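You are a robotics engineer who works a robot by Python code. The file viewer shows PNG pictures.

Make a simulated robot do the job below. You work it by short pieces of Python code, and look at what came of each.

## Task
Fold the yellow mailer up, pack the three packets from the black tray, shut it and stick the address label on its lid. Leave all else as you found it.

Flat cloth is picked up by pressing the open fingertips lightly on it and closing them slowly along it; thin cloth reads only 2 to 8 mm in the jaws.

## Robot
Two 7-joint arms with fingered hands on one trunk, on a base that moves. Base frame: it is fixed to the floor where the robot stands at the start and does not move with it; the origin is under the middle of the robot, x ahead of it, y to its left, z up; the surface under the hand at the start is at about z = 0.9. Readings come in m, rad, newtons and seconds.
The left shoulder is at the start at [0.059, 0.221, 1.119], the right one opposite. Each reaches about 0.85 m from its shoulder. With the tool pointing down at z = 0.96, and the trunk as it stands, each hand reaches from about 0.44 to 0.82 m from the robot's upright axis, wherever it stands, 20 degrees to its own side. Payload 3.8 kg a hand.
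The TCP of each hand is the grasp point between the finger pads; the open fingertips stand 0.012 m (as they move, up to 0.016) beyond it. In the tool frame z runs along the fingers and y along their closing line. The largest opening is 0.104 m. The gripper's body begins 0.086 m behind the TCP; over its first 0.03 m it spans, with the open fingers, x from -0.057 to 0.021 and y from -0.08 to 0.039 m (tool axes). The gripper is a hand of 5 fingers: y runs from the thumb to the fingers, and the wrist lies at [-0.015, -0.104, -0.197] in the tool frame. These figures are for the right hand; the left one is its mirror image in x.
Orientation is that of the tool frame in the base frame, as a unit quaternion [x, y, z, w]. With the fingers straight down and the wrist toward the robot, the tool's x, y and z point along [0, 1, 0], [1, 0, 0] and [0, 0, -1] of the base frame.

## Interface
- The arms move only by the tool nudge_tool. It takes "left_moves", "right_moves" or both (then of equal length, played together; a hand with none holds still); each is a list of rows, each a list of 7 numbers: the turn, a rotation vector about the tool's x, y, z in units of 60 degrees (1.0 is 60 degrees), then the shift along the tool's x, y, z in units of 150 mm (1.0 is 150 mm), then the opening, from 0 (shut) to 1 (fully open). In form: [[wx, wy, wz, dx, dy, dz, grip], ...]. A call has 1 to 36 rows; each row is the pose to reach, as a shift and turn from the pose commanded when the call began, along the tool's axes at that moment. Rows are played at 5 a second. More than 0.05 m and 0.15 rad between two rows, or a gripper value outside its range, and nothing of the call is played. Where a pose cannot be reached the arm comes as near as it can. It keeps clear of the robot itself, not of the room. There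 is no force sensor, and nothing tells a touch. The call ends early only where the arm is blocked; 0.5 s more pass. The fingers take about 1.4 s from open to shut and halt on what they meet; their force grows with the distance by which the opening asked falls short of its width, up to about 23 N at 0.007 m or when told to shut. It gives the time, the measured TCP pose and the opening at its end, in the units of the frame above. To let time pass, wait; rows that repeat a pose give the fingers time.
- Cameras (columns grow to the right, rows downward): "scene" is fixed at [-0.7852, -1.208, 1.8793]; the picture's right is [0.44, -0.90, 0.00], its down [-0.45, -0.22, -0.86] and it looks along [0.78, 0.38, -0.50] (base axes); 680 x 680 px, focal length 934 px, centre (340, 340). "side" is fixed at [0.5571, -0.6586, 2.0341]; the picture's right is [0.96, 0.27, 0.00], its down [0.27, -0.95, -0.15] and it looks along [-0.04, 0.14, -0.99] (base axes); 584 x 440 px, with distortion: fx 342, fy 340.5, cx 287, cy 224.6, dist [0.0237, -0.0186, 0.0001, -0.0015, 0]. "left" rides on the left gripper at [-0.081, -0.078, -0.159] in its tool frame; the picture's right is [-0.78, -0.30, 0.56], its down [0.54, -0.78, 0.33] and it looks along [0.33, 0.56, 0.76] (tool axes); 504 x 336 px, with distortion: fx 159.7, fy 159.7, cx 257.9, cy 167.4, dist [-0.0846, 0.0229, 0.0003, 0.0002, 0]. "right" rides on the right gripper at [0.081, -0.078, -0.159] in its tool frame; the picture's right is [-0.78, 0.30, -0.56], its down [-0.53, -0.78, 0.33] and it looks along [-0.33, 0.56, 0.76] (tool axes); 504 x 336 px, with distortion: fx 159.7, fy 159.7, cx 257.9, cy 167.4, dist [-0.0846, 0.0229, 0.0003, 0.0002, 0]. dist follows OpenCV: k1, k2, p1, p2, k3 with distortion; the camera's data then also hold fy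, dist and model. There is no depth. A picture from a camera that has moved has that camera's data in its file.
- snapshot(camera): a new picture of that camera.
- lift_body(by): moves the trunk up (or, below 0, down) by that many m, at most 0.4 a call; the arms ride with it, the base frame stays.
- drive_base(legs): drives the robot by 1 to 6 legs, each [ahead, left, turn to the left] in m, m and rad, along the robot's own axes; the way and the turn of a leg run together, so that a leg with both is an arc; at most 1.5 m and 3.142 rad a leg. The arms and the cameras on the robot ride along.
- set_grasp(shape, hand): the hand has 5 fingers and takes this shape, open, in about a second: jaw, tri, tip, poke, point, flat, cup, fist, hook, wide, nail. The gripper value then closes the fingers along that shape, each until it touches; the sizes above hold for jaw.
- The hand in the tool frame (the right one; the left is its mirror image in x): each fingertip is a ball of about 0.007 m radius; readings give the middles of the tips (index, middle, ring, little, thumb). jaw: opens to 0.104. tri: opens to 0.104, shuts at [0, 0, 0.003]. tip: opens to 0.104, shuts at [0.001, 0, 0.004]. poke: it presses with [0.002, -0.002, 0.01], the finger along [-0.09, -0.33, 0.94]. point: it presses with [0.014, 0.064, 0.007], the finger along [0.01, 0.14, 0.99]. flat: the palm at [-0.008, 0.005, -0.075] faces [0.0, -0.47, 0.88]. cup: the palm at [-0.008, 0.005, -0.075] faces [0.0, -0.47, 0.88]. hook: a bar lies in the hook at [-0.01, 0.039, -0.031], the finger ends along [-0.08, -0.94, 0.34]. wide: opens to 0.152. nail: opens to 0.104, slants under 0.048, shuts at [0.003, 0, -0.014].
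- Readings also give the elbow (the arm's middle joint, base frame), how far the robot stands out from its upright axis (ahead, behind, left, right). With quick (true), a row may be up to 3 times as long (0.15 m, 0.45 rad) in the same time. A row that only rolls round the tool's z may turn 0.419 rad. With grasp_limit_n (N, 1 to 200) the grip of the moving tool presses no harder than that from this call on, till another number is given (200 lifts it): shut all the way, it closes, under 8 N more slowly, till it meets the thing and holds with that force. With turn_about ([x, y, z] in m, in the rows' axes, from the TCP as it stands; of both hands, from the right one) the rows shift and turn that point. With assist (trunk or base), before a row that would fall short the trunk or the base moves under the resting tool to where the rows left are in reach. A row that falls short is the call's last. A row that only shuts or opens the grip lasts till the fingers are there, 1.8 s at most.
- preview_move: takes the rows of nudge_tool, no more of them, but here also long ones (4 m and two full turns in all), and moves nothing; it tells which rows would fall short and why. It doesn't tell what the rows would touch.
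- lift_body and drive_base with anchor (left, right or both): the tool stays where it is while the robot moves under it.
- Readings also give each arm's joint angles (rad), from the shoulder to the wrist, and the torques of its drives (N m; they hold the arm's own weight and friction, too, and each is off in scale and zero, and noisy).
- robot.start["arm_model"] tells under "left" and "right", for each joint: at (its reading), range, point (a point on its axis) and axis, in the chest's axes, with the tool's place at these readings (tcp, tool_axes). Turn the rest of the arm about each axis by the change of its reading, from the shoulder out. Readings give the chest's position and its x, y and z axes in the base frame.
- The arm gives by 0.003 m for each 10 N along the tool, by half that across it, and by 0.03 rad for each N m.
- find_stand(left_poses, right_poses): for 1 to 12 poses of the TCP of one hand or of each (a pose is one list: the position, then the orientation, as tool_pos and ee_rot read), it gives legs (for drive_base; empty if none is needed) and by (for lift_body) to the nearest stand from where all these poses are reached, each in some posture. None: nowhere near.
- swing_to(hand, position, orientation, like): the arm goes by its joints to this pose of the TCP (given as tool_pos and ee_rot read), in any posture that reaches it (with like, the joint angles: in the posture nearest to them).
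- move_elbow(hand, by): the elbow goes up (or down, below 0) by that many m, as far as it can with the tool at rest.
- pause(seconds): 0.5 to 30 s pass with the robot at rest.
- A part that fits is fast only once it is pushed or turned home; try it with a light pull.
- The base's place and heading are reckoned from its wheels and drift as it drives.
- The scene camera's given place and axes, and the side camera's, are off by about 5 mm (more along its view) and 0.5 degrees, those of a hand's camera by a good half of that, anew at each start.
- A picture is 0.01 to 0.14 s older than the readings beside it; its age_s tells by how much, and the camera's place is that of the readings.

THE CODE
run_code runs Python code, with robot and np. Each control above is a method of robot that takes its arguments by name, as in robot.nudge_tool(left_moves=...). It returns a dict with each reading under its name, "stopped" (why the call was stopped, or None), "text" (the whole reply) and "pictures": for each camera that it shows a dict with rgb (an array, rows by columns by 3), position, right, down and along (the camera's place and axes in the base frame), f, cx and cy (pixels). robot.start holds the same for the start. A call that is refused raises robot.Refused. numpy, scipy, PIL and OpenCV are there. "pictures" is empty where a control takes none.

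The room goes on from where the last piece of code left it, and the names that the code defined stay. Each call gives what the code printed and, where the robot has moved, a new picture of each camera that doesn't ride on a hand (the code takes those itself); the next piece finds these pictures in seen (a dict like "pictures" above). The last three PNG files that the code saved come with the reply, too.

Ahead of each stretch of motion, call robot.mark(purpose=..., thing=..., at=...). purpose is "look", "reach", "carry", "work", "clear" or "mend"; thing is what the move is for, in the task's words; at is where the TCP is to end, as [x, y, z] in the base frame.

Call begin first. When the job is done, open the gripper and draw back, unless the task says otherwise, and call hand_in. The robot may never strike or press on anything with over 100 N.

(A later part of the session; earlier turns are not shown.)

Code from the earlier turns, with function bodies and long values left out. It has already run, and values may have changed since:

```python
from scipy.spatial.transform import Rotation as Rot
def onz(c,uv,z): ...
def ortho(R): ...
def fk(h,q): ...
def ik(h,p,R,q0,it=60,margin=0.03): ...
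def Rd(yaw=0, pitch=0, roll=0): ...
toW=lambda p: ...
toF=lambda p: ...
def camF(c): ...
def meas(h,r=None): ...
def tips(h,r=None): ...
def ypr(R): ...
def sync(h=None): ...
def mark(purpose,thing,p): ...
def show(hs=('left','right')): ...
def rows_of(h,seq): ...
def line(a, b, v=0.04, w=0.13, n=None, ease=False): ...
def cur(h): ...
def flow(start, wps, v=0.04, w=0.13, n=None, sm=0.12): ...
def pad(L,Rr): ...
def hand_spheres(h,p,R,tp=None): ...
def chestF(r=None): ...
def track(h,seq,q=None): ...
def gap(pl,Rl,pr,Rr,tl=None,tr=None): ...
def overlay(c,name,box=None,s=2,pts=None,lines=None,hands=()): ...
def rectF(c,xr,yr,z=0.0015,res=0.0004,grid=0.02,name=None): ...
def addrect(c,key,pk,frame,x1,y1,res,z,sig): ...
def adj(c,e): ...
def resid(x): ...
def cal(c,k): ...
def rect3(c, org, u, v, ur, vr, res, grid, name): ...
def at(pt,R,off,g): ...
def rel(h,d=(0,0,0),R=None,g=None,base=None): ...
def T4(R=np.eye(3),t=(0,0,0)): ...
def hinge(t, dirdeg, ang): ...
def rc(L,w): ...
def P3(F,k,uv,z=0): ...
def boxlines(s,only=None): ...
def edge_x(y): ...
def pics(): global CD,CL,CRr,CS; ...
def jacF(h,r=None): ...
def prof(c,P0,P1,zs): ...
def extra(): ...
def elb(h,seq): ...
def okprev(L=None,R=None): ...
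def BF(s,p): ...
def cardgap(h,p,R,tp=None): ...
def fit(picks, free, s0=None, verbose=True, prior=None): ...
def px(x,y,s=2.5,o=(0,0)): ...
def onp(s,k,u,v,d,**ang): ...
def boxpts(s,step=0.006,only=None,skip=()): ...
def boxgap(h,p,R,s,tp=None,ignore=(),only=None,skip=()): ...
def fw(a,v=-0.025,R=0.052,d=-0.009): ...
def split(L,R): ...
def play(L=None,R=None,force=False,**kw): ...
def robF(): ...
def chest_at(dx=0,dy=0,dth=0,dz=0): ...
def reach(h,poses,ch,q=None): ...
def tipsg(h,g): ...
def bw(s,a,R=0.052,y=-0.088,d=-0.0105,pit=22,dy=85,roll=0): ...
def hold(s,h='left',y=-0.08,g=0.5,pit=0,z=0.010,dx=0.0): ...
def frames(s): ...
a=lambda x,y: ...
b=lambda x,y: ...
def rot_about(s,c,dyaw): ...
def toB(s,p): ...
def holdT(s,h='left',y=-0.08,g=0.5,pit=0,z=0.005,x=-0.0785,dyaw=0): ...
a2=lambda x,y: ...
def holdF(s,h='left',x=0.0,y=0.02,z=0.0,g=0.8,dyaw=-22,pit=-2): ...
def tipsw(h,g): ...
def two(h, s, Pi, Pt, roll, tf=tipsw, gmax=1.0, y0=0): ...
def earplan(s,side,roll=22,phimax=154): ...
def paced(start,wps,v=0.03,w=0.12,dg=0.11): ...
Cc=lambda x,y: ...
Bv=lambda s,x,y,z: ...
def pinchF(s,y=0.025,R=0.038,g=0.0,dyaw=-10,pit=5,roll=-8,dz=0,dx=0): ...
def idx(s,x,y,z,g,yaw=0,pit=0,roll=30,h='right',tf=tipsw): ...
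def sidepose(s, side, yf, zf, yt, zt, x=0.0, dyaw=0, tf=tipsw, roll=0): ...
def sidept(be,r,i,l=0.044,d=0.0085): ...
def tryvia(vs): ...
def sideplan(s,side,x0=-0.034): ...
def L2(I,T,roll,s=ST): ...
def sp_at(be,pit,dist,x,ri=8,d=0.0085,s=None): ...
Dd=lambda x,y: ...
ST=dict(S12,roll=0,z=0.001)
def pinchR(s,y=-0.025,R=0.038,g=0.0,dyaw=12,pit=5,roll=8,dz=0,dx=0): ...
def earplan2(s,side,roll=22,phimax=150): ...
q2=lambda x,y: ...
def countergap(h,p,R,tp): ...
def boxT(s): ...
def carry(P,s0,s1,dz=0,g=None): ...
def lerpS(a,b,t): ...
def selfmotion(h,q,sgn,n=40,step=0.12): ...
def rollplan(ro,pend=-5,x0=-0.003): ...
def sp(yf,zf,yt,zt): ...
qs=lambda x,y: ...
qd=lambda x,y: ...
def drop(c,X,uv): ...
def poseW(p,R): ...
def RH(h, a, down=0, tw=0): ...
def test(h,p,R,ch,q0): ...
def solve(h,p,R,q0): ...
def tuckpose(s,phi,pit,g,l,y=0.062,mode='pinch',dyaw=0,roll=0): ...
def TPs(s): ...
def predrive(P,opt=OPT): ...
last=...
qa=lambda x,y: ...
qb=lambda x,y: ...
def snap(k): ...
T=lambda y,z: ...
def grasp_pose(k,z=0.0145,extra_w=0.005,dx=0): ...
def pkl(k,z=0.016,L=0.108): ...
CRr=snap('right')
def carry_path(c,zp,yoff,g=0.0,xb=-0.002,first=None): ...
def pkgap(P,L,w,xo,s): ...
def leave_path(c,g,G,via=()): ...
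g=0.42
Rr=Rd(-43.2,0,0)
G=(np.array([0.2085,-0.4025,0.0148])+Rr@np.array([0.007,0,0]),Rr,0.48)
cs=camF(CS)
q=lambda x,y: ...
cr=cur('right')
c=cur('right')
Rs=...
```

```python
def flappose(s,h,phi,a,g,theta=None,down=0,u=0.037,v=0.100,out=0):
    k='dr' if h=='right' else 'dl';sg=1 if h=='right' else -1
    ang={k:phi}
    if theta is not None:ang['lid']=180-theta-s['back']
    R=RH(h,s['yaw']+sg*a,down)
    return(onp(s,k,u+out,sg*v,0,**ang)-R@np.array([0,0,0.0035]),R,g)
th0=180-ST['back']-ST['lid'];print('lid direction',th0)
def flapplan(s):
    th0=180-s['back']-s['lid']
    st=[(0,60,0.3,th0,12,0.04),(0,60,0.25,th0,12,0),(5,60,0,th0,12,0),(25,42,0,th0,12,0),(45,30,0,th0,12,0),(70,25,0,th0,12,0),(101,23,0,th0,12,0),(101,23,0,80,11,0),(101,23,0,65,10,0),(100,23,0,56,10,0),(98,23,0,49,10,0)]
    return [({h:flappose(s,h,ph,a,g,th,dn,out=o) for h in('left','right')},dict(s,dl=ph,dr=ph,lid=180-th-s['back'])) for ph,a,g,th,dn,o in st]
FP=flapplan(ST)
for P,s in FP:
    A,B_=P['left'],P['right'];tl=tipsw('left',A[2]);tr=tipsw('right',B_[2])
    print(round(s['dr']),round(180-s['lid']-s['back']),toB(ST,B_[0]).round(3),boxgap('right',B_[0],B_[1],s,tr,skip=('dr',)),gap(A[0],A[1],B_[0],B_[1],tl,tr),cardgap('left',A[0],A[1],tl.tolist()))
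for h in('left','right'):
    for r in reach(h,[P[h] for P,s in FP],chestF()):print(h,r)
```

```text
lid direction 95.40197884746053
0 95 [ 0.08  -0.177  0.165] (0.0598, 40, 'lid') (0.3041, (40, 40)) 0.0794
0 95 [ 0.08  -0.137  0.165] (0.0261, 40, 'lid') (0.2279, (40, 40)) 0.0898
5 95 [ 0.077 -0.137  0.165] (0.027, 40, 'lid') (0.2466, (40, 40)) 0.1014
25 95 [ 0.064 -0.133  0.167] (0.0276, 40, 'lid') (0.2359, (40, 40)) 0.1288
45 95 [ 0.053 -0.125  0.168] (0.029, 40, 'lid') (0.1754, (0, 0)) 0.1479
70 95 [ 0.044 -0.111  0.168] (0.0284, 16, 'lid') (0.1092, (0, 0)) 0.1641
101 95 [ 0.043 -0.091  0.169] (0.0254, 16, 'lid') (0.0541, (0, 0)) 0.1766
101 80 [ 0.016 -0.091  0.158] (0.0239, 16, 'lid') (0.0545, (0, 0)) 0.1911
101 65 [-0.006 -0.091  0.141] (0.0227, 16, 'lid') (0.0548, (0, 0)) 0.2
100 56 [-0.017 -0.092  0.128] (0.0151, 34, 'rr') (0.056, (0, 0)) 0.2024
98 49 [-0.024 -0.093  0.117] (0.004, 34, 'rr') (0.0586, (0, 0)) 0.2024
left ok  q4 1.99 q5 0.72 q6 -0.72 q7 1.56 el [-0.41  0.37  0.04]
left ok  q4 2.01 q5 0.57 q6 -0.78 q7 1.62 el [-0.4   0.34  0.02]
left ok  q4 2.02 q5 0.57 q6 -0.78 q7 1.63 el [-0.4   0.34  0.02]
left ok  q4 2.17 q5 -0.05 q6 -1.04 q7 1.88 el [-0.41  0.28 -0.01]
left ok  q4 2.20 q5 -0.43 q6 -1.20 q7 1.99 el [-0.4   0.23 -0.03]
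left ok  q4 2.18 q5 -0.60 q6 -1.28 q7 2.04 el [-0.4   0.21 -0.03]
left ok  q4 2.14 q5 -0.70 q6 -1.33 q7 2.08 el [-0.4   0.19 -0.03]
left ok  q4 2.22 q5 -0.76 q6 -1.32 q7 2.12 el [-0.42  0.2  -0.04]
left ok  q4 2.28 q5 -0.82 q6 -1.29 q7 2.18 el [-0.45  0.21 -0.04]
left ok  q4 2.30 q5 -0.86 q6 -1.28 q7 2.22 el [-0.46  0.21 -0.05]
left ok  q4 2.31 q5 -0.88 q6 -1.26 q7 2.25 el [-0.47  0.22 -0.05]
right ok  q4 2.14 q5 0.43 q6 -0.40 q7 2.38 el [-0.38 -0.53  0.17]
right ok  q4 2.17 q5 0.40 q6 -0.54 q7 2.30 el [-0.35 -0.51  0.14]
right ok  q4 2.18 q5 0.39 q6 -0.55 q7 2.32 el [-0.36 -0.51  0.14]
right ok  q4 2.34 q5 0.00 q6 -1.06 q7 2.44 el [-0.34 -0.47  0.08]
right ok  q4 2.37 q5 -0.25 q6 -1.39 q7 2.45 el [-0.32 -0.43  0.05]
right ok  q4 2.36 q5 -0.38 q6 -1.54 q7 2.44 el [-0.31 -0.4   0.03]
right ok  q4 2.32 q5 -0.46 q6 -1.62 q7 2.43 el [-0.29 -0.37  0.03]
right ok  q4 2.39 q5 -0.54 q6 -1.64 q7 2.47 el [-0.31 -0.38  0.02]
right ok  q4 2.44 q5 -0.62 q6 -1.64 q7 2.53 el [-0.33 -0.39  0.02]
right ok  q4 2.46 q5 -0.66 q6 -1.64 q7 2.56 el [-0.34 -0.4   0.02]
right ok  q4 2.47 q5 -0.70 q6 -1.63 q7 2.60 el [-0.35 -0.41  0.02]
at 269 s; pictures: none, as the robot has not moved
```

```python
def lidS(s,th,**k):return dict(s,lid=180-th-s['back'],**k)
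def tuckin(s,th,phi,v=0.118,l=0.038,yt=0.0,h='right',pit=None,dt=0):
    s2=lidS(s,th,tuck=phi,dl=89,dr=89)
    Pi=onp(s2,'lid',v,yt+(0.006 if h=='right' else -0.006),-0.0085);Pt=onp(s2,'tuck',l,yt,-0.0085-dt)
    return two(h,s2,Pi,Pt,0),s2
TI=[tuckin(ST,th,ph) for th,ph in((50,60),(44,66),(38,82),(32,100),(27,107),(21,105))]
for P,s in TI:print(toB(ST,P[0]).round(3),ypr(P[1]).round(0),round(P[2],2),boxgap('right',P[0],P[1],s,tipsw('right',P[2]),ignore=(16,22,28,40)),boxgap('right',P[0],P[1],s,tipsw('right',P[2]),only=('front',)),'tip',toB(ST,onp(s,'tuck',0.057,0,0)).round(4))
for dz in(0.10,0.15,0.2):
    ch=chest_at(0,0,0,dz);print(dz)
    for h in('left','right'):
        rs=reach(h,[P[h] for P,s in FP]+([P for P,s in TI] if h=='right' else []),ch)
        for i in(0,4,6,10,11,13,16):
            if i<len(rs):print('  ',h,i,rs[i])
```

```text
[-0.024  0.     0.168] [ 1. -8.  0.] 0.27 (0.012, 34, 'lid') (0.0995, 40, 'front') tip [-0.0697  0.      0.1576]
[-0.034  0.     0.156] [1. 2. 0.] 0.27 (0.0109, 34, 'lid') (0.0805, 40, 'front') tip [-0.0766  0.      0.1366]
[-0.041  0.     0.139] [ 1. 20.  0.] 0.26 (0.0077, 34, 'lid') (0.056, 40, 'front') tip [-0.074   0.      0.1078]
[-0.045  0.     0.122] [ 1. 39.  0.] 0.23 (0.004, 34, 'lid') (0.0343, 40, 'front') tip [-0.0624  0.      0.083 ]
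[-0.048  0.     0.111] [ 1. 49.  0.] 0.22 (0.0027, 34, 'lid') (0.0201, 39, 'front') tip [-0.0567  0.      0.0696]
[-0.052  0.     0.098] [ 1. 53.  0.] 0.23 (0.0033, 34, 'lid') (0.0075, 39, 'front') tip [-0.0584  0.      0.0562]
0.1
   left 0 ok  q4 1.78 q5 0.73 q6 -0.45 q7 1.42 el [-0.45  0.35  0.12]
   left 4 ok  q4 1.99 q5 -0.57 q6 -0.71 q7 1.76 el [-0.5   0.12  0.06]
   left 6 ok  q4 1.95 q5 -0.97 q6 -0.71 q7 1.95 el [-0.51  0.07  0.08]
   left 10 ok  q4 2.05 q5 -1.19 q6 -0.54 q7 2.20 el [-0.59  0.07  0.08]
   right 0 ok  q4 1.94 q5 0.14 q6 -0.26 q7 2.39 el [-0.39 -0.5   0.21]
   right 4 ok  q4 2.17 q5 -0.54 q6 -1.04 q7 2.42 el [-0.41 -0.38  0.09]
   right 6 ok  q4 2.13 q5 -0.77 q6 -1.21 q7 2.43 el [-0.41 -0.33  0.07]
   right 10 ok  q4 2.21 q5 -1.00 q6 -1.17 q7 2.66 el [-0.47 -0.36  0.07]
   right 11 ok  q4 1.86 q5 0.50 q6 -1.97 q7 0.94 el [-0.23 -0.29  0.19]
   right 13 ok  q4 2.21 q5 0.01 q6 -1.75 q7 1.14 el [-0.27 -0.35  0.16]
   right 16 ok  q4 2.13 q5 -0.88 q6 -1.57 q7 1.52 el [-0.31 -0.37  0.14]
0.15
   left 0 ok  q4 1.67 q5 0.79 q6 -0.30 q7 1.34 el [-0.46  0.35  0.17]
   left 4 ok  q4 1.88 q5 -0.53 q6 -0.46 q7 1.56 el [-0.52  0.07  0.13]
   left 6 ok  q4 1.84 q5 -1.08 q6 -0.57 q7 2.09 el [-0.52  0.07  0.13]
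   left 10 ok  q4 1.92 q5 -1.40 q6 -0.42 q7 2.44 el [-0.6   0.07  0.13]
   right 0 ok  q4 1.83 q5 -0.01 q6 -0.18 q7 2.42 el [-0.4  -0.48  0.23]
   right 4 ok  q4 2.05 q5 -0.68 q6 -0.85 q7 2.40 el [-0.45 -0.34  0.12]
   right 6 ok  q4 2.02 q5 -0.92 q6 -0.99 q7 2.44 el [-0.45 -0.29  0.11]
   right 10 ok  q4 2.06 q5 -1.18 q6 -0.93 q7 2.72 el [-0.52 -0.31  0.11]
   right 11 ok  q4 1.85 q5 0.35 q6 -1.90 q7 0.87 el [-0.26 -0.29  0.2 ]
   right 13 ok  q4 2.15 q5 -0.15 q6 -1.62 q7 1.09 el [-0.31 -0.34  0.17]
   right 16 ok  q4 1.99 q5 -1.04 q6 -1.41 q7 1.57 el [-0.36 -0.37  0.16]
0.2
   left 0 ok  q4 1.53 q5 0.88 q6 -0.14 q7 1.27 el [-0.46  0.35  0.22]
   left 4 ok  q4 1.75 q5 -0.59 q6 -0.31 q7 1.64 el [-0.52  0.07  0.18]
   left 6 ok  q4 1.71 q5 -1.26 q6 -0.46 q7 2.31 el [-0.53  0.07  0.18]
   left 10 ok  q4 1.75 q5 -1.63 q6 -0.43 q7 2.79 el [-0.59  0.09  0.17]
   right 0 ok  q4 1.69 q5 -0.15 q6 -0.08 q7 2.43 el [-0.41 -0.46  0.25]
   right 4 ok  q4 1.92 q5 -0.82 q6 -0.61 q7 2.37 el [-0.49 -0.29  0.16]
   right 6 ok  q4 1.88 q5 -1.12 q6 -0.71 q7 2.46 el [-0.5  -0.23  0.15]
   right 10 ok  q4 1.90 q5 -1.45 q6 -0.66 q7 2.84 el [-0.56 -0.25  0.16]
   right 11 ok  q4 1.81 q5 0.19 q6 -1.80 q7 0.78 el [-0.3  -0.27  0.22]
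   right 13 ok  q4 2.06 q5 -0.31 q6 -1.46 q7 1.04 el [-0.36 -0.33  0.19]
   right 16 ok  q4 1.83 q5 -1.22 q6 -1.25 q7 1.65 el [-0.41 -0.35  0.18]
at 269 s; pictures: none, as the robot has not moved
```

```python
c=cur('right');g=0.42;pb=toB(ST,c[0]);Rb=Rd(ST['yaw'],0,0)
AP=flappose(ST,'right',0,60,0.3,None,12,out=0.06);AP=(AP[0]+Bv(ST,-0.004,0,0),AP[1],0.3)
sl=lambda t:line((c[0],Rb,g),AP,n=100)[int(t*100)-1][1]
w=[(BF(ST,(pb[0]-0.004,pb[1]-0.003,0.098)),Rb,g),(BF(ST,(-0.012,-0.11,0.135)),sl(0.35),0.36),(BF(ST,(0.015,-0.195,0.158)),sl(0.72),0.32),AP]
Rs=flow((c[0],c[1],g),w,v=0.04,w=0.14,sm=0.07)
for P in Rs:print(toB(ST,P[0]).round(3),boxgap('right',P[0],P[1],ST,tipsw('right',P[2])))
print(elb('right',Rs),okprev(R=Rs))
```

```text
[-0.004  0.005  0.052] (0.0119, 38, 'front')
[-0.006  0.002  0.081] (0.0206, 19, 'lid')
[-0.008 -0.016  0.103] (0.0256, 19, 'lid')
[-0.009 -0.045  0.114] (0.0275, 7, 'tuck')
[-0.01  -0.075  0.124] (0.0282, 7, 'tuck')
[-0.011 -0.104  0.133] (0.0384, 20, 'dr')
[-0.006 -0.128  0.14 ] (0.0376, 14, 'dr')
[ 0.    -0.149  0.146] (0.0366, 15, 'dr')
[ 0.007 -0.171  0.151] (0.0401, 16, 'dr')
[ 0.016 -0.189  0.157] (0.0471, 16, 'dr')
[ 0.033 -0.196  0.16 ] (0.0468, 16, 'dr')
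[ 0.053 -0.196  0.162] (0.0453, 16, 'dr')
[ 0.07  -0.197  0.164] (0.0394, 40, 'dr')
[ 0.076 -0.197  0.165] (0.0342, 40, 'dr')
('ikerr 0.0001', 'elbow', array([-0.196, -0.347,  0.147]), 'q4', np.float64(1.97), np.float64(2.33), 'q6', np.float64(-1.79)) True
at 269 s; pictures: scene, side
```

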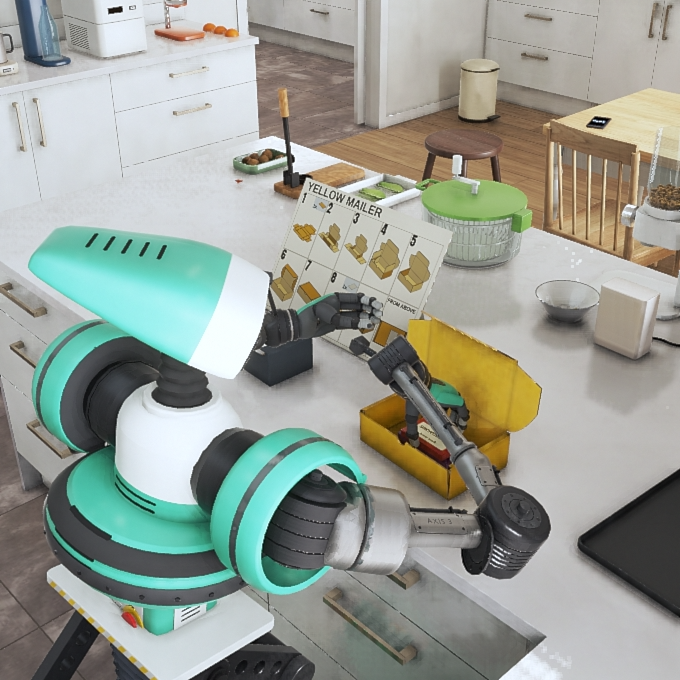

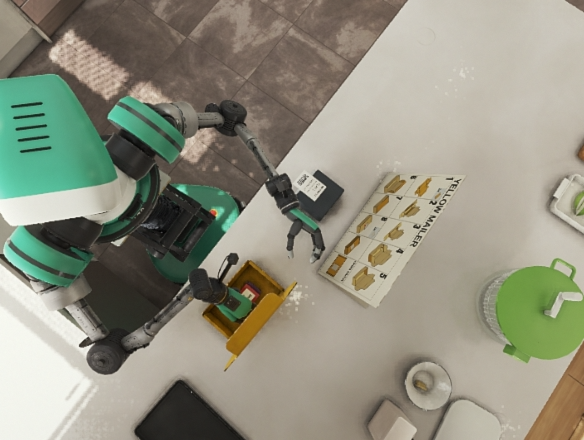

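```python
mark('clear','red shortbread packet',c[0])
play(R=[(c[0],c[1],g)])
mark('reach','dust flaps of the mailer lid',AP[0])
play(R=Rs,grasp_limit_n=200);show(['right']);print(toF(np.array(last['right_elbow'])))
last=robot.lift_body(by=0.11,anchor='both');print(last['stopped']);extra();sync()
show(['left','right']);print(chestF()[0],toF(np.array(last['left_elbow'])),toF(np.array(last['right_elbow'])))
pics()
overlay(CRr,'a.png',None,2,lines=boxlines(ST))
overlay(CL,'c.png',None,2,lines=boxlines(ST))
overlay(CS,'b.png',(340,290,560,510),4,lines=boxlines(ST))
```

```text
right p [ 0.0648 -0.2202  0.1636] ypr [-26.8   0.8  78.2] w 0.046 err [ 1.3  0.  -1.6] [ 0.07 -0.22  0.04]
   index [ 0.0943 -0.2292  0.1689] thumb [ 0.0381 -0.2039  0.1633] q [ 0.84  1.54 -0.85  2.13  0.08 -0.29  2.88] tau [9.06, 6.76, 8.46, 0.22, -0.37, 0.1, -0.06]
t 273.5 stopped None
[-0.382  -0.5405  0.2328]
None
left p [0.021  0.1918 0.1655] ypr [-27.3  58.9 -89.6] w 0.045 err [0. 0. 0.] [0. 0. 0.]
   index [0.048  0.2032 0.1722] thumb [-0.0038  0.1724  0.1652] q [ 0.41  0.88 -0.63  1.73  1.11  0.04  1.37] tau [10.13, 5.58, 7.01, 5.05, -0.06, 1.07, -0.19]
right p [ 0.0653 -0.2201  0.1631] ypr [-26.8   0.8  78.2] w 0.046 err [0. 0. 0.] [0. 0. 0.]
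   index [ 0.0949 -0.2291  0.1684] thumb [ 0.0386 -0.2038  0.1628] q [ 0.34  1.21 -0.61  1.88 -0.39 -0.2   3.02] tau [10.1, 8.9, 7.76, 2.65, -0.27, -0.06, -0.04]
t 276.1 stopped None
[-0.5562 -0.045   0.3607] [-0.4845  0.4054  0.1823] [-0.3914 -0.5178  0.2524]
at 276 s; pictures: scene, side, a.png, c.png, b.png
```

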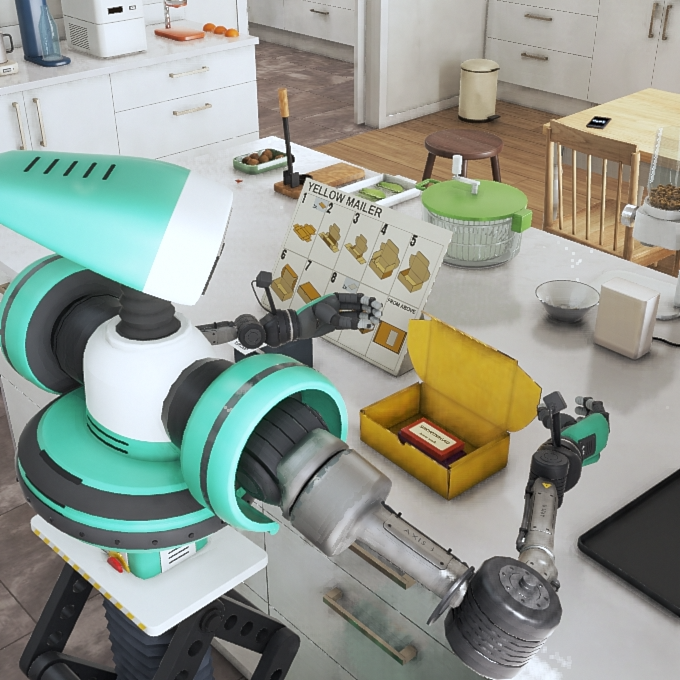

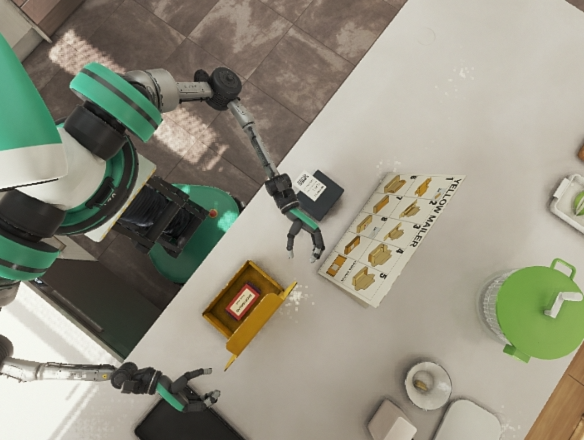

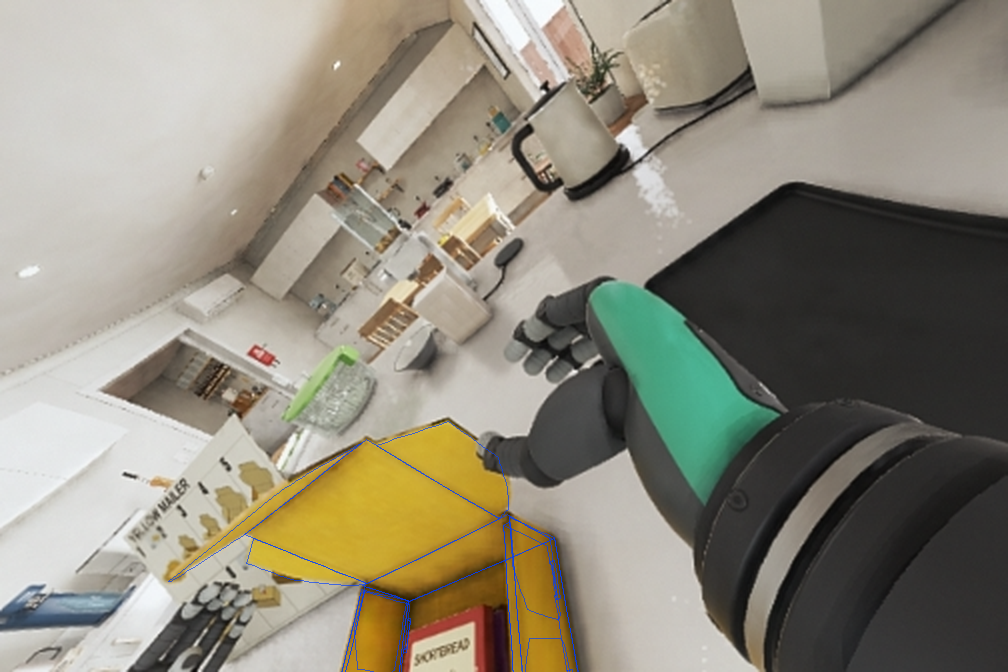

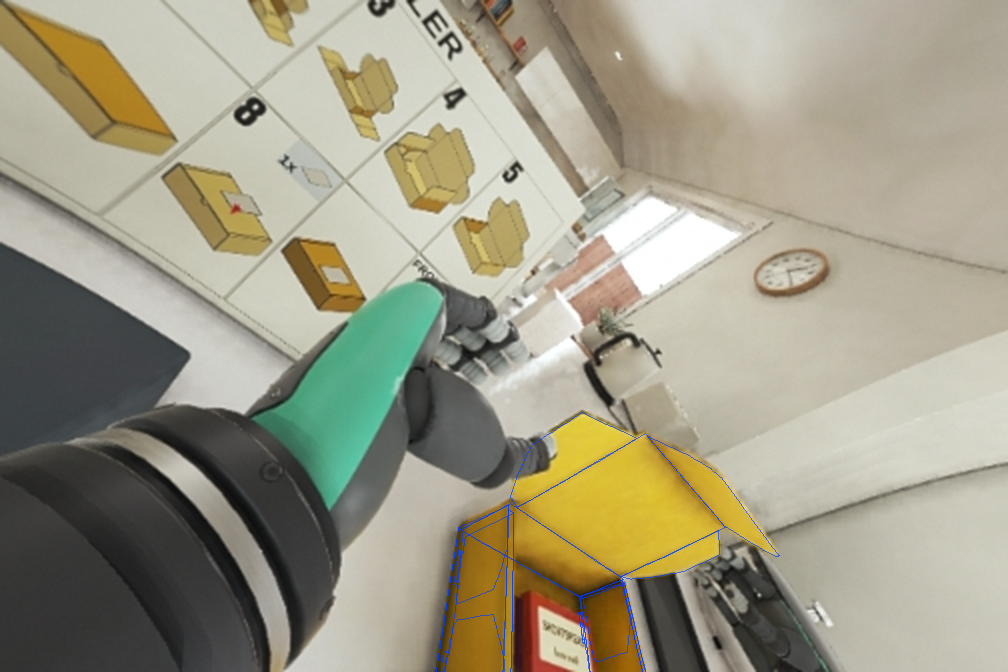

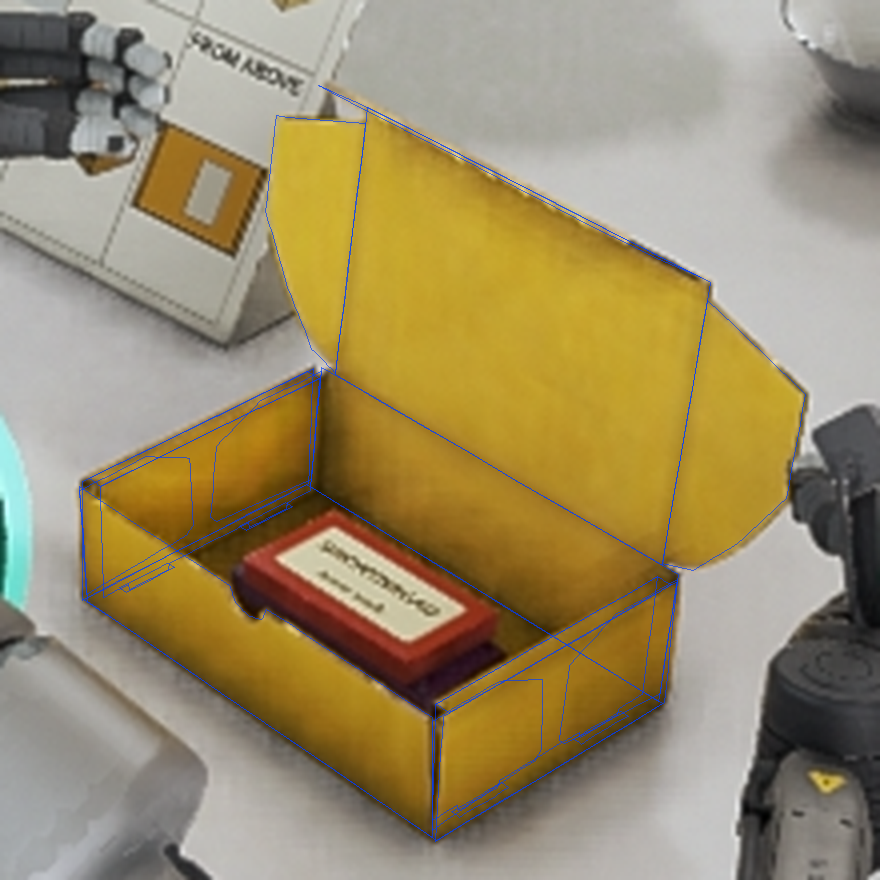

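```python
FP=flapplan(ST)
def both(W,start=None,v=0.012,w=0.1,dg=0.12):
    a=start or {h:cur(h) for h in('left','right')};out={'left':[],'right':[]}
    for P in W:
        n=max(1,int(np.ceil(max(max(np.linalg.norm(P[h][0]-a[h][0])/v,Rot.from_matrix(a[h][1].T@P[h][1]).magnitude()/w,abs(P[h][2]-a[h][2])/dg) for h in out)-0.15)))
        for h in out:out[h]+=line(a[h],P[h],n=n)
        a=P
    return out['left'],out['right']
Ls,Rs=both([P for P,s in FP],v=0.02,w=0.12,dg=1)
print(len(Ls),okprev(Ls,Rs))
for h,S in(('left',Ls),('right',Rs)):
    for q,e,J in track(h,S)[::2]:print(h,q.round(2),round(e,4),J[3].round(2))
```

```text
19 True
left [ 0.35  0.74 -0.48  1.74  1.04 -0.16  1.28] 0.0 [-0.48  0.38  0.15]
left [ 0.39  0.56 -0.39  1.74  0.79 -0.43  1.31] 0.0 [-0.46  0.34  0.13]
left [ 0.38  0.43 -0.38  1.76  0.62 -0.49  1.36] 0.0 [-0.45  0.31  0.11]
left [ 0.28  0.29 -0.3   1.84  0.36 -0.56  1.45] 0.0 [-0.46  0.27  0.09]
left [ 0.16  0.01 -0.23  1.93 -0.08 -0.64  1.55] 0.0 [-0.49  0.18  0.07]
left [ 0.04 -0.3  -0.21  1.96 -0.54 -0.61  1.64] 0.0001 [-0.51  0.09  0.08]
left [-0.01 -0.4  -0.33  1.91 -0.98 -0.65  1.96] 0.0 [-0.52  0.06  0.09]
left [-0.12 -0.38 -0.37  1.98 -1.04 -0.6   2.02] 0.0 [-0.55  0.06  0.09]
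left [-0.22 -0.37 -0.38  2.01 -1.12 -0.53  2.11] 0.0 [-0.57  0.06  0.09]
left [-0.3  -0.36 -0.38  2.01 -1.22 -0.47  2.22] 0.0 [-0.6   0.06  0.1 ]
right [ 0.37  1.21 -0.65  1.88 -0.37 -0.22  3.  ] 0.0 [-0.39 -0.51  0.25]
right [ 0.44  1.19 -0.71  1.89 -0.33 -0.26  2.96] 0.0002 [-0.38 -0.51  0.25]
right [ 0.54  1.12 -0.82  1.92 -0.28 -0.36  2.88] 0.0 [-0.37 -0.5   0.24]
right [ 0.49  1.1  -0.8   2.   -0.31 -0.54  2.89] 0.0 [-0.37 -0.5   0.23]
right [ 0.46  1.01 -0.8   2.09 -0.37 -0.88  2.87] 0.0 [-0.37 -0.48  0.21]
right [ 0.46  0.85 -0.84  2.12 -0.48 -1.21  2.83] 0.0 [-0.36 -0.45  0.18]
right [ 0.5   0.65 -0.91  2.08 -0.59 -1.43  2.77] 0.0 [-0.34 -0.4   0.15]
right [ 0.44  0.68 -0.94  2.13 -0.67 -1.46  2.82] 0.0 [-0.36 -0.41  0.14]
right [ 0.38  0.7  -0.98  2.16 -0.75 -1.47  2.88] 0.0 [-0.37 -0.41  0.14]
right [ 0.32  0.71 -1.01  2.15 -0.82 -1.47  2.95] 0.0 [-0.38 -0.42  0.14]
at 276 s; pictures: scene, side
```

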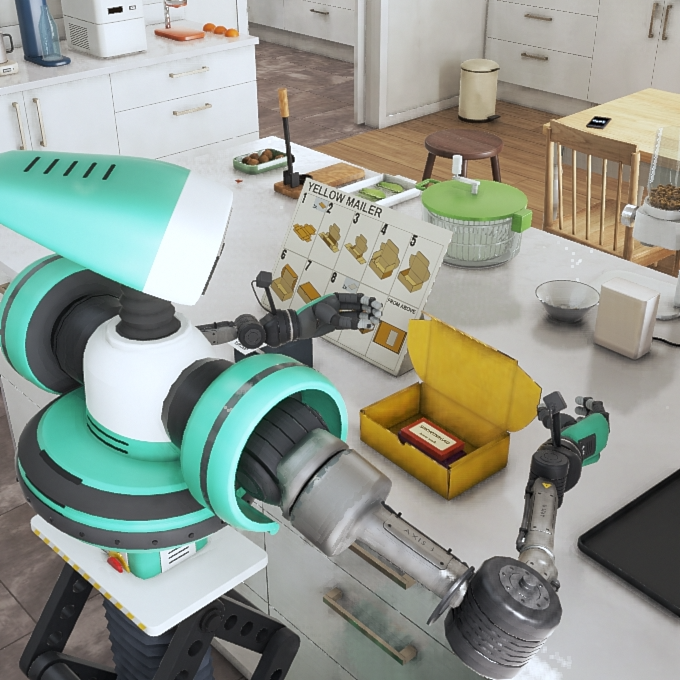

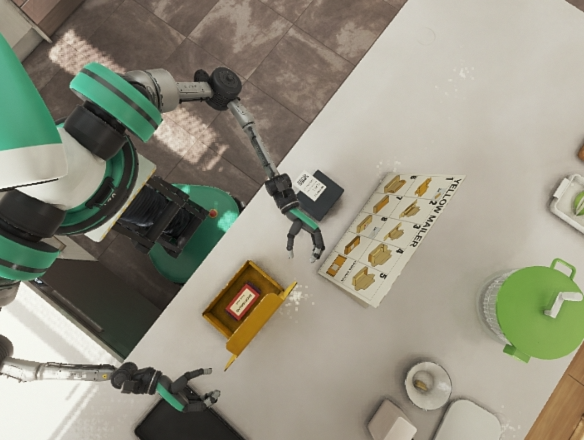

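```python
Ls=flow(cur('left'),[FP[0][0]['left'],FP[1][0]['left']],n=5,sm=0.1);Rs=flow(cur('right'),[FP[0][0]['right'],FP[1][0]['right']],n=5,sm=0.1)
print([boxgap('left',P[0],P[1],ST,tipsw('left',P[2]))[0] for P in Ls],[boxgap('right',P[0],P[1],ST,tipsw('right',P[2]))[0] for P in Rs])
mark('reach','dust flaps of the mailer lid',Rs[-1][0])
play(Ls,Rs);show(['left','right']);pics()
overlay(CD,'a.png',(185,235,345,405),6,lines=boxlines(ST))
overlay(CS,'b.png',(340,280,580,510),4,lines=boxlines(ST))
```

```text
[0.0542, 0.0368, 0.0215, 0.0168, 0.0113] [0.0261, 0.0199, 0.0184, 0.0142, 0.0113]
left p [0.0544 0.1124 0.1664] ypr [ 34.   -1.5 -78.4] w 0.0365 err [ 1.  -1.2  1.2] [-0.48  0.05  0.14]
   index [0.0783 0.1215 0.1709] thumb [0.0336 0.0958 0.1655] q [ 0.38  0.42 -0.37  1.76  0.62 -0.49  1.36] tau [11.55, 2.23, 3.74, 6.72, 0.14, 1.25, -0.14]
right p [ 0.064  -0.1595  0.1659] ypr [-27.7  -0.2  77.8] w 0.0394 err [-0.9  0.6  0.7] [-0.15  0.13  0.12]
   index [ 0.0895 -0.1667  0.1704] thumb [ 0.0418 -0.1443  0.1659] q [ 0.41  1.06 -0.64  1.93 -0.1  -0.35  2.62] tau [10.69, 6.32, 7.6, 2.91, -0.56, 0.56, 0.0]
t 277.6 stopped None
at 278 s; pictures: scene, side, a.png, b.png
```

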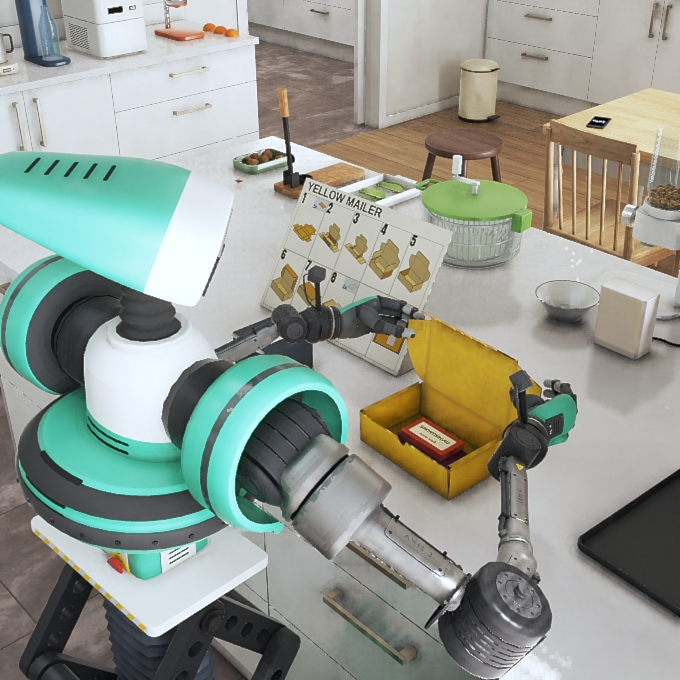

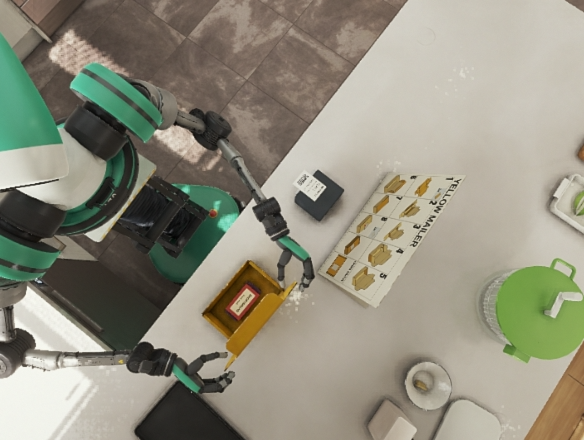

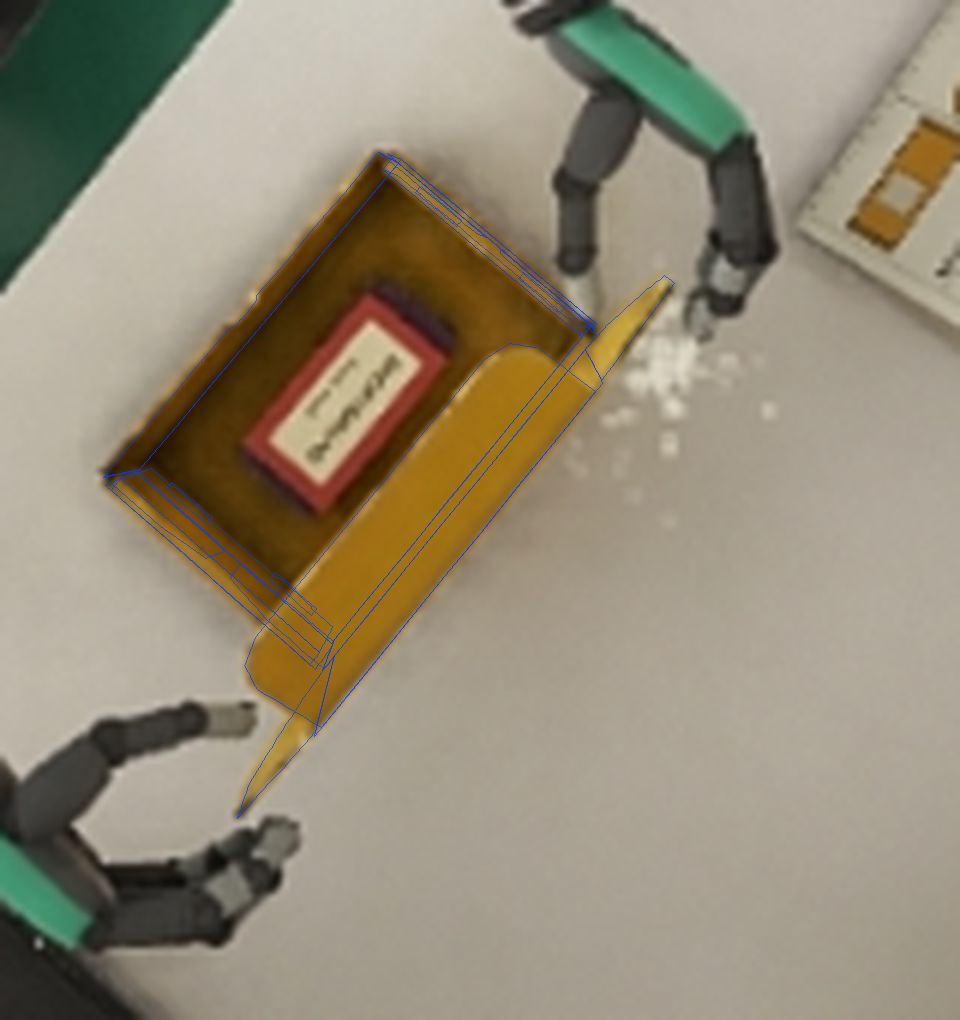

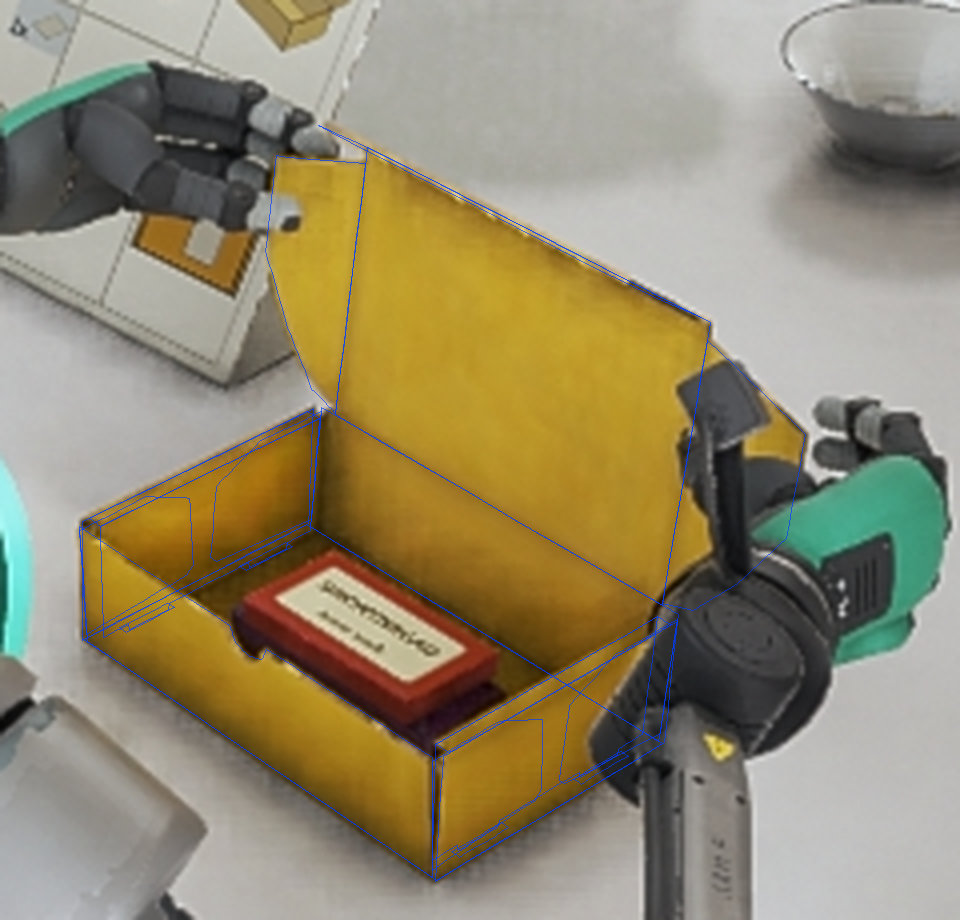

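```python
VV=0.097
def fp(ph,a,g,th=None,dn=12,s=None,u=0.037):return {h:flappose(s or ST,h,ph,a,g,th,dn,v=VV,u=u) for h in('left','right')}
P0=fp(3,60,0.1);P1=fp(8,58,0.0)
mark('work','fold the dust flaps of the mailer lid in',fp(48,30,0)['right'][0])
L1,R1=both([fp(26,42,0),fp(48,30,0)],start=P1,v=0.009,w=0.1)
play([P0['left'],P1['left'],P1['left']]+L1,[P0['right'],P1['right'],P1['right']]+R1);show(['left','right']);pics()
S1=dict(ST,dl=48,dr=48)
overlay(CD,'a.png',(185,235,345,405),6,lines=boxlines(S1))
overlay(CS,'b.png',(340,280,580,510),4,lines=boxlines(S1))
```

```text
left p [0.0265 0.1003 0.1642] ypr [ 62.9  -0.3 -77.7] w 0.0009 err [ 1.4  1.4 -0.6] [0.1  0.34 0.22]
   index [0.0317 0.1019 0.1679] thumb [0.0241 0.0926 0.1626] q [ 0.11 -0.08 -0.34  1.96 -0.6  -0.73  1.93] tau [8.63, -3.59, -2.14, 6.83, 0.3, 1.4, 0.06]
right p [ 0.0348 -0.1505  0.1647] ypr [-56.6   1.1  77.3] w 0.0004 err [-0.7 -2.8 -0.1] [-0.57  0.46 -0.02]
   index [ 0.0409 -0.1499  0.1682] thumb [ 0.0312 -0.1421  0.1635] q [ 0.22  0.63 -0.54  2.13 -0.55 -1.09  2.57] tau [10.09, 1.66, 4.27, 6.62, -0.98, 1.34, 0.29]
t 279.9 stopped None
at 280 s; pictures: scene, side, a.png, b.png
```

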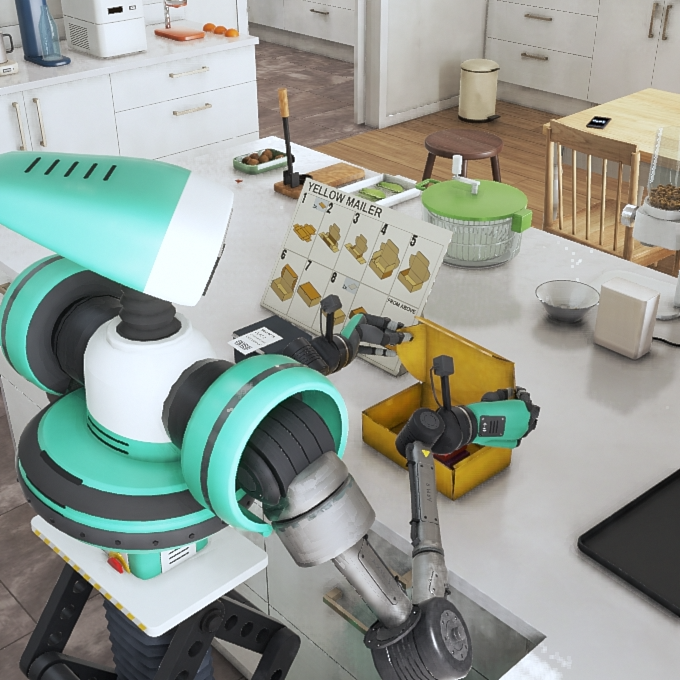

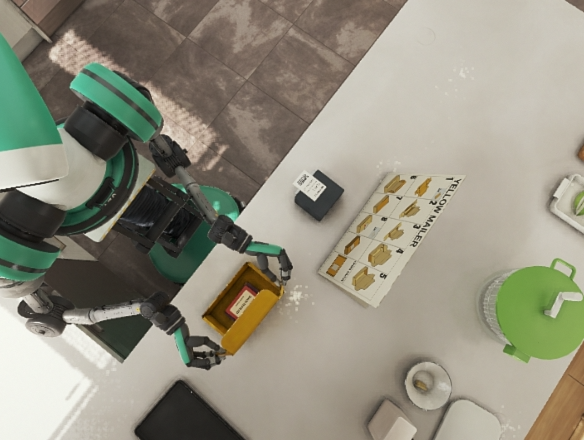

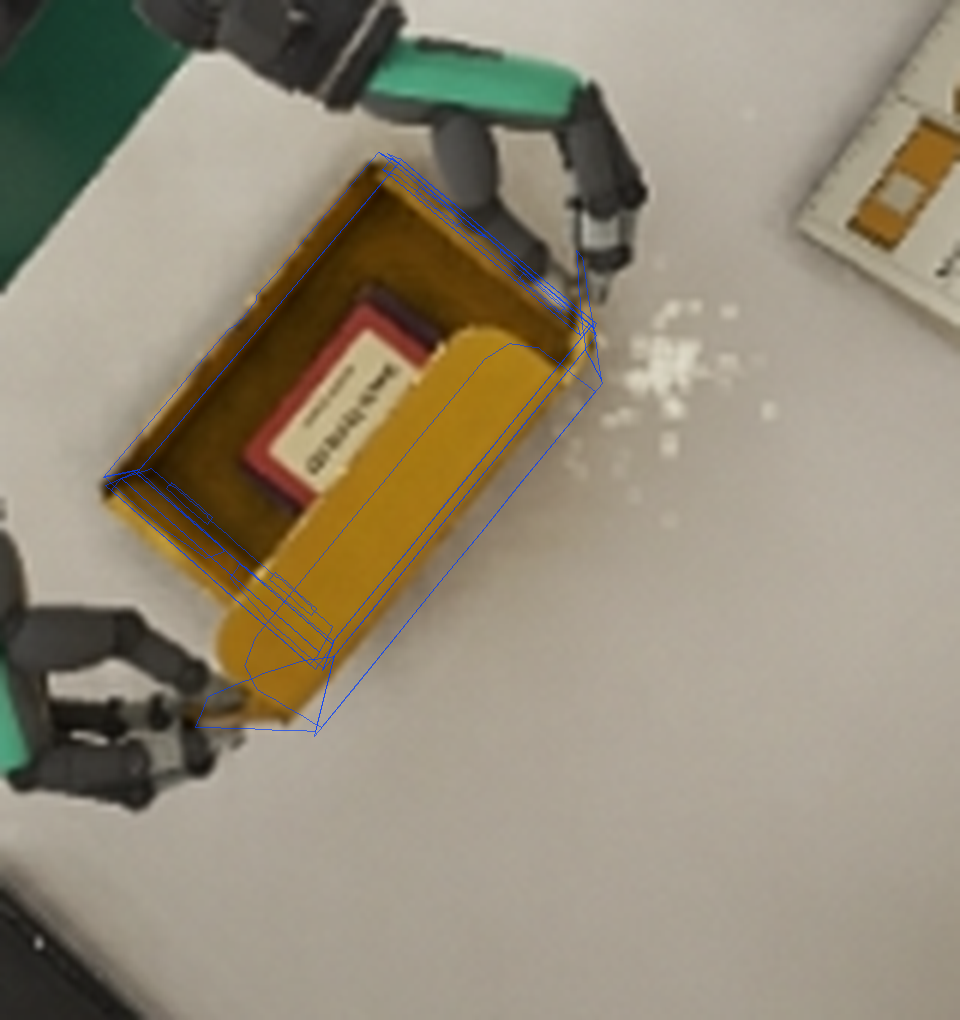

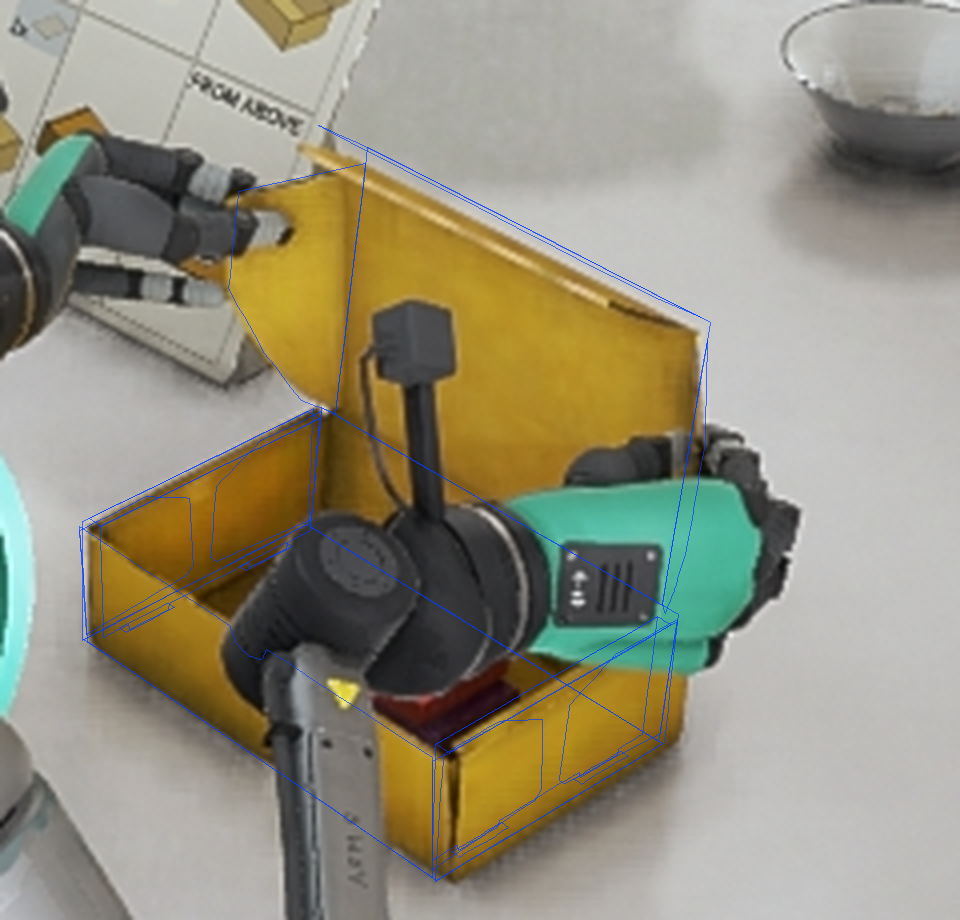

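```python
q=lambda x,y:px(x,y,4,(340,280));q2=lambda x,y:px(x,y,6,(185,235))
picks=[(CS,'base',(-0.0685,0.108),q(90,645)),(CS,'base',(-0.0695,-0.109),q(452,880)),(CS,'base',(0.0695,-0.109),q(683,735)),(CS,'front',(0.0635,-0.1057),q(90,530)),(CS,'lid',(0.134,-0.097),q(698,335)),(CS,'lid',(0.134,0.097),q(352,168)),(CS,'dl',(0.054,-0.108),q(228,200)),
 (CD,'front',(0.0635,-0.1057),q2(372,164)),(CD,'front',(0.0635,0.1057),q2(103,488)),(CD,'lid',(0.134,-0.097),q2(288,720)),(CD,'lid',(0.134,0.097),q2(568,380))]
S1=fit(picks,['x','y','yaw','lid','dl','back'],s0=dict(ST,dl=45,dr=45))
S1['dr']=S1['dl']
overlay(CRr,'a.png',(150,60,400,336),4,lines=boxlines(S1));overlay(CL,'b.png',(110,60,360,336),4,lines=boxlines(S1))
F_=frames(S1)
for h,k in(('left','dl'),('right','dr')):
    Ti=np.linalg.inv(F_[k]);print(h,[(Ti@np.r_[t,1])[:3].round(4) for t in tips(h)],toB(S1,meas(h)[0]).round(4))
```

```text
{'x': -0.018, 'y': -0.0306, 'yaw': 3.1987, 'lid': 13.4959, 'dl': 33.4808, 'back': 80.6585} res [1.1 1.1 2.3 0.2 0.5 1.8 0.4 0.5 0.5 0.8 2.3]
left [array([ 0.035 , -0.1051, -0.006 ]), array([ 0.0395, -0.0883, -0.0065]), array([ 0.049 , -0.0755, -0.0066]), array([ 0.0606, -0.062 ,  0.006 ]), array([ 0.0323, -0.1003,  0.006 ])] [0.0517 0.1283 0.1642]
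right [array([0.0318, 0.1057, 0.0019]), array([0.0384, 0.09  , 0.0029]), array([0.0463, 0.0763, 0.0052]), array([0.0586, 0.0638, 0.0154]), array([0.0301, 0.1017, 0.0145])] [ 0.046  -0.1227  0.1647]
at 280 s; pictures: a.png, b.png
```

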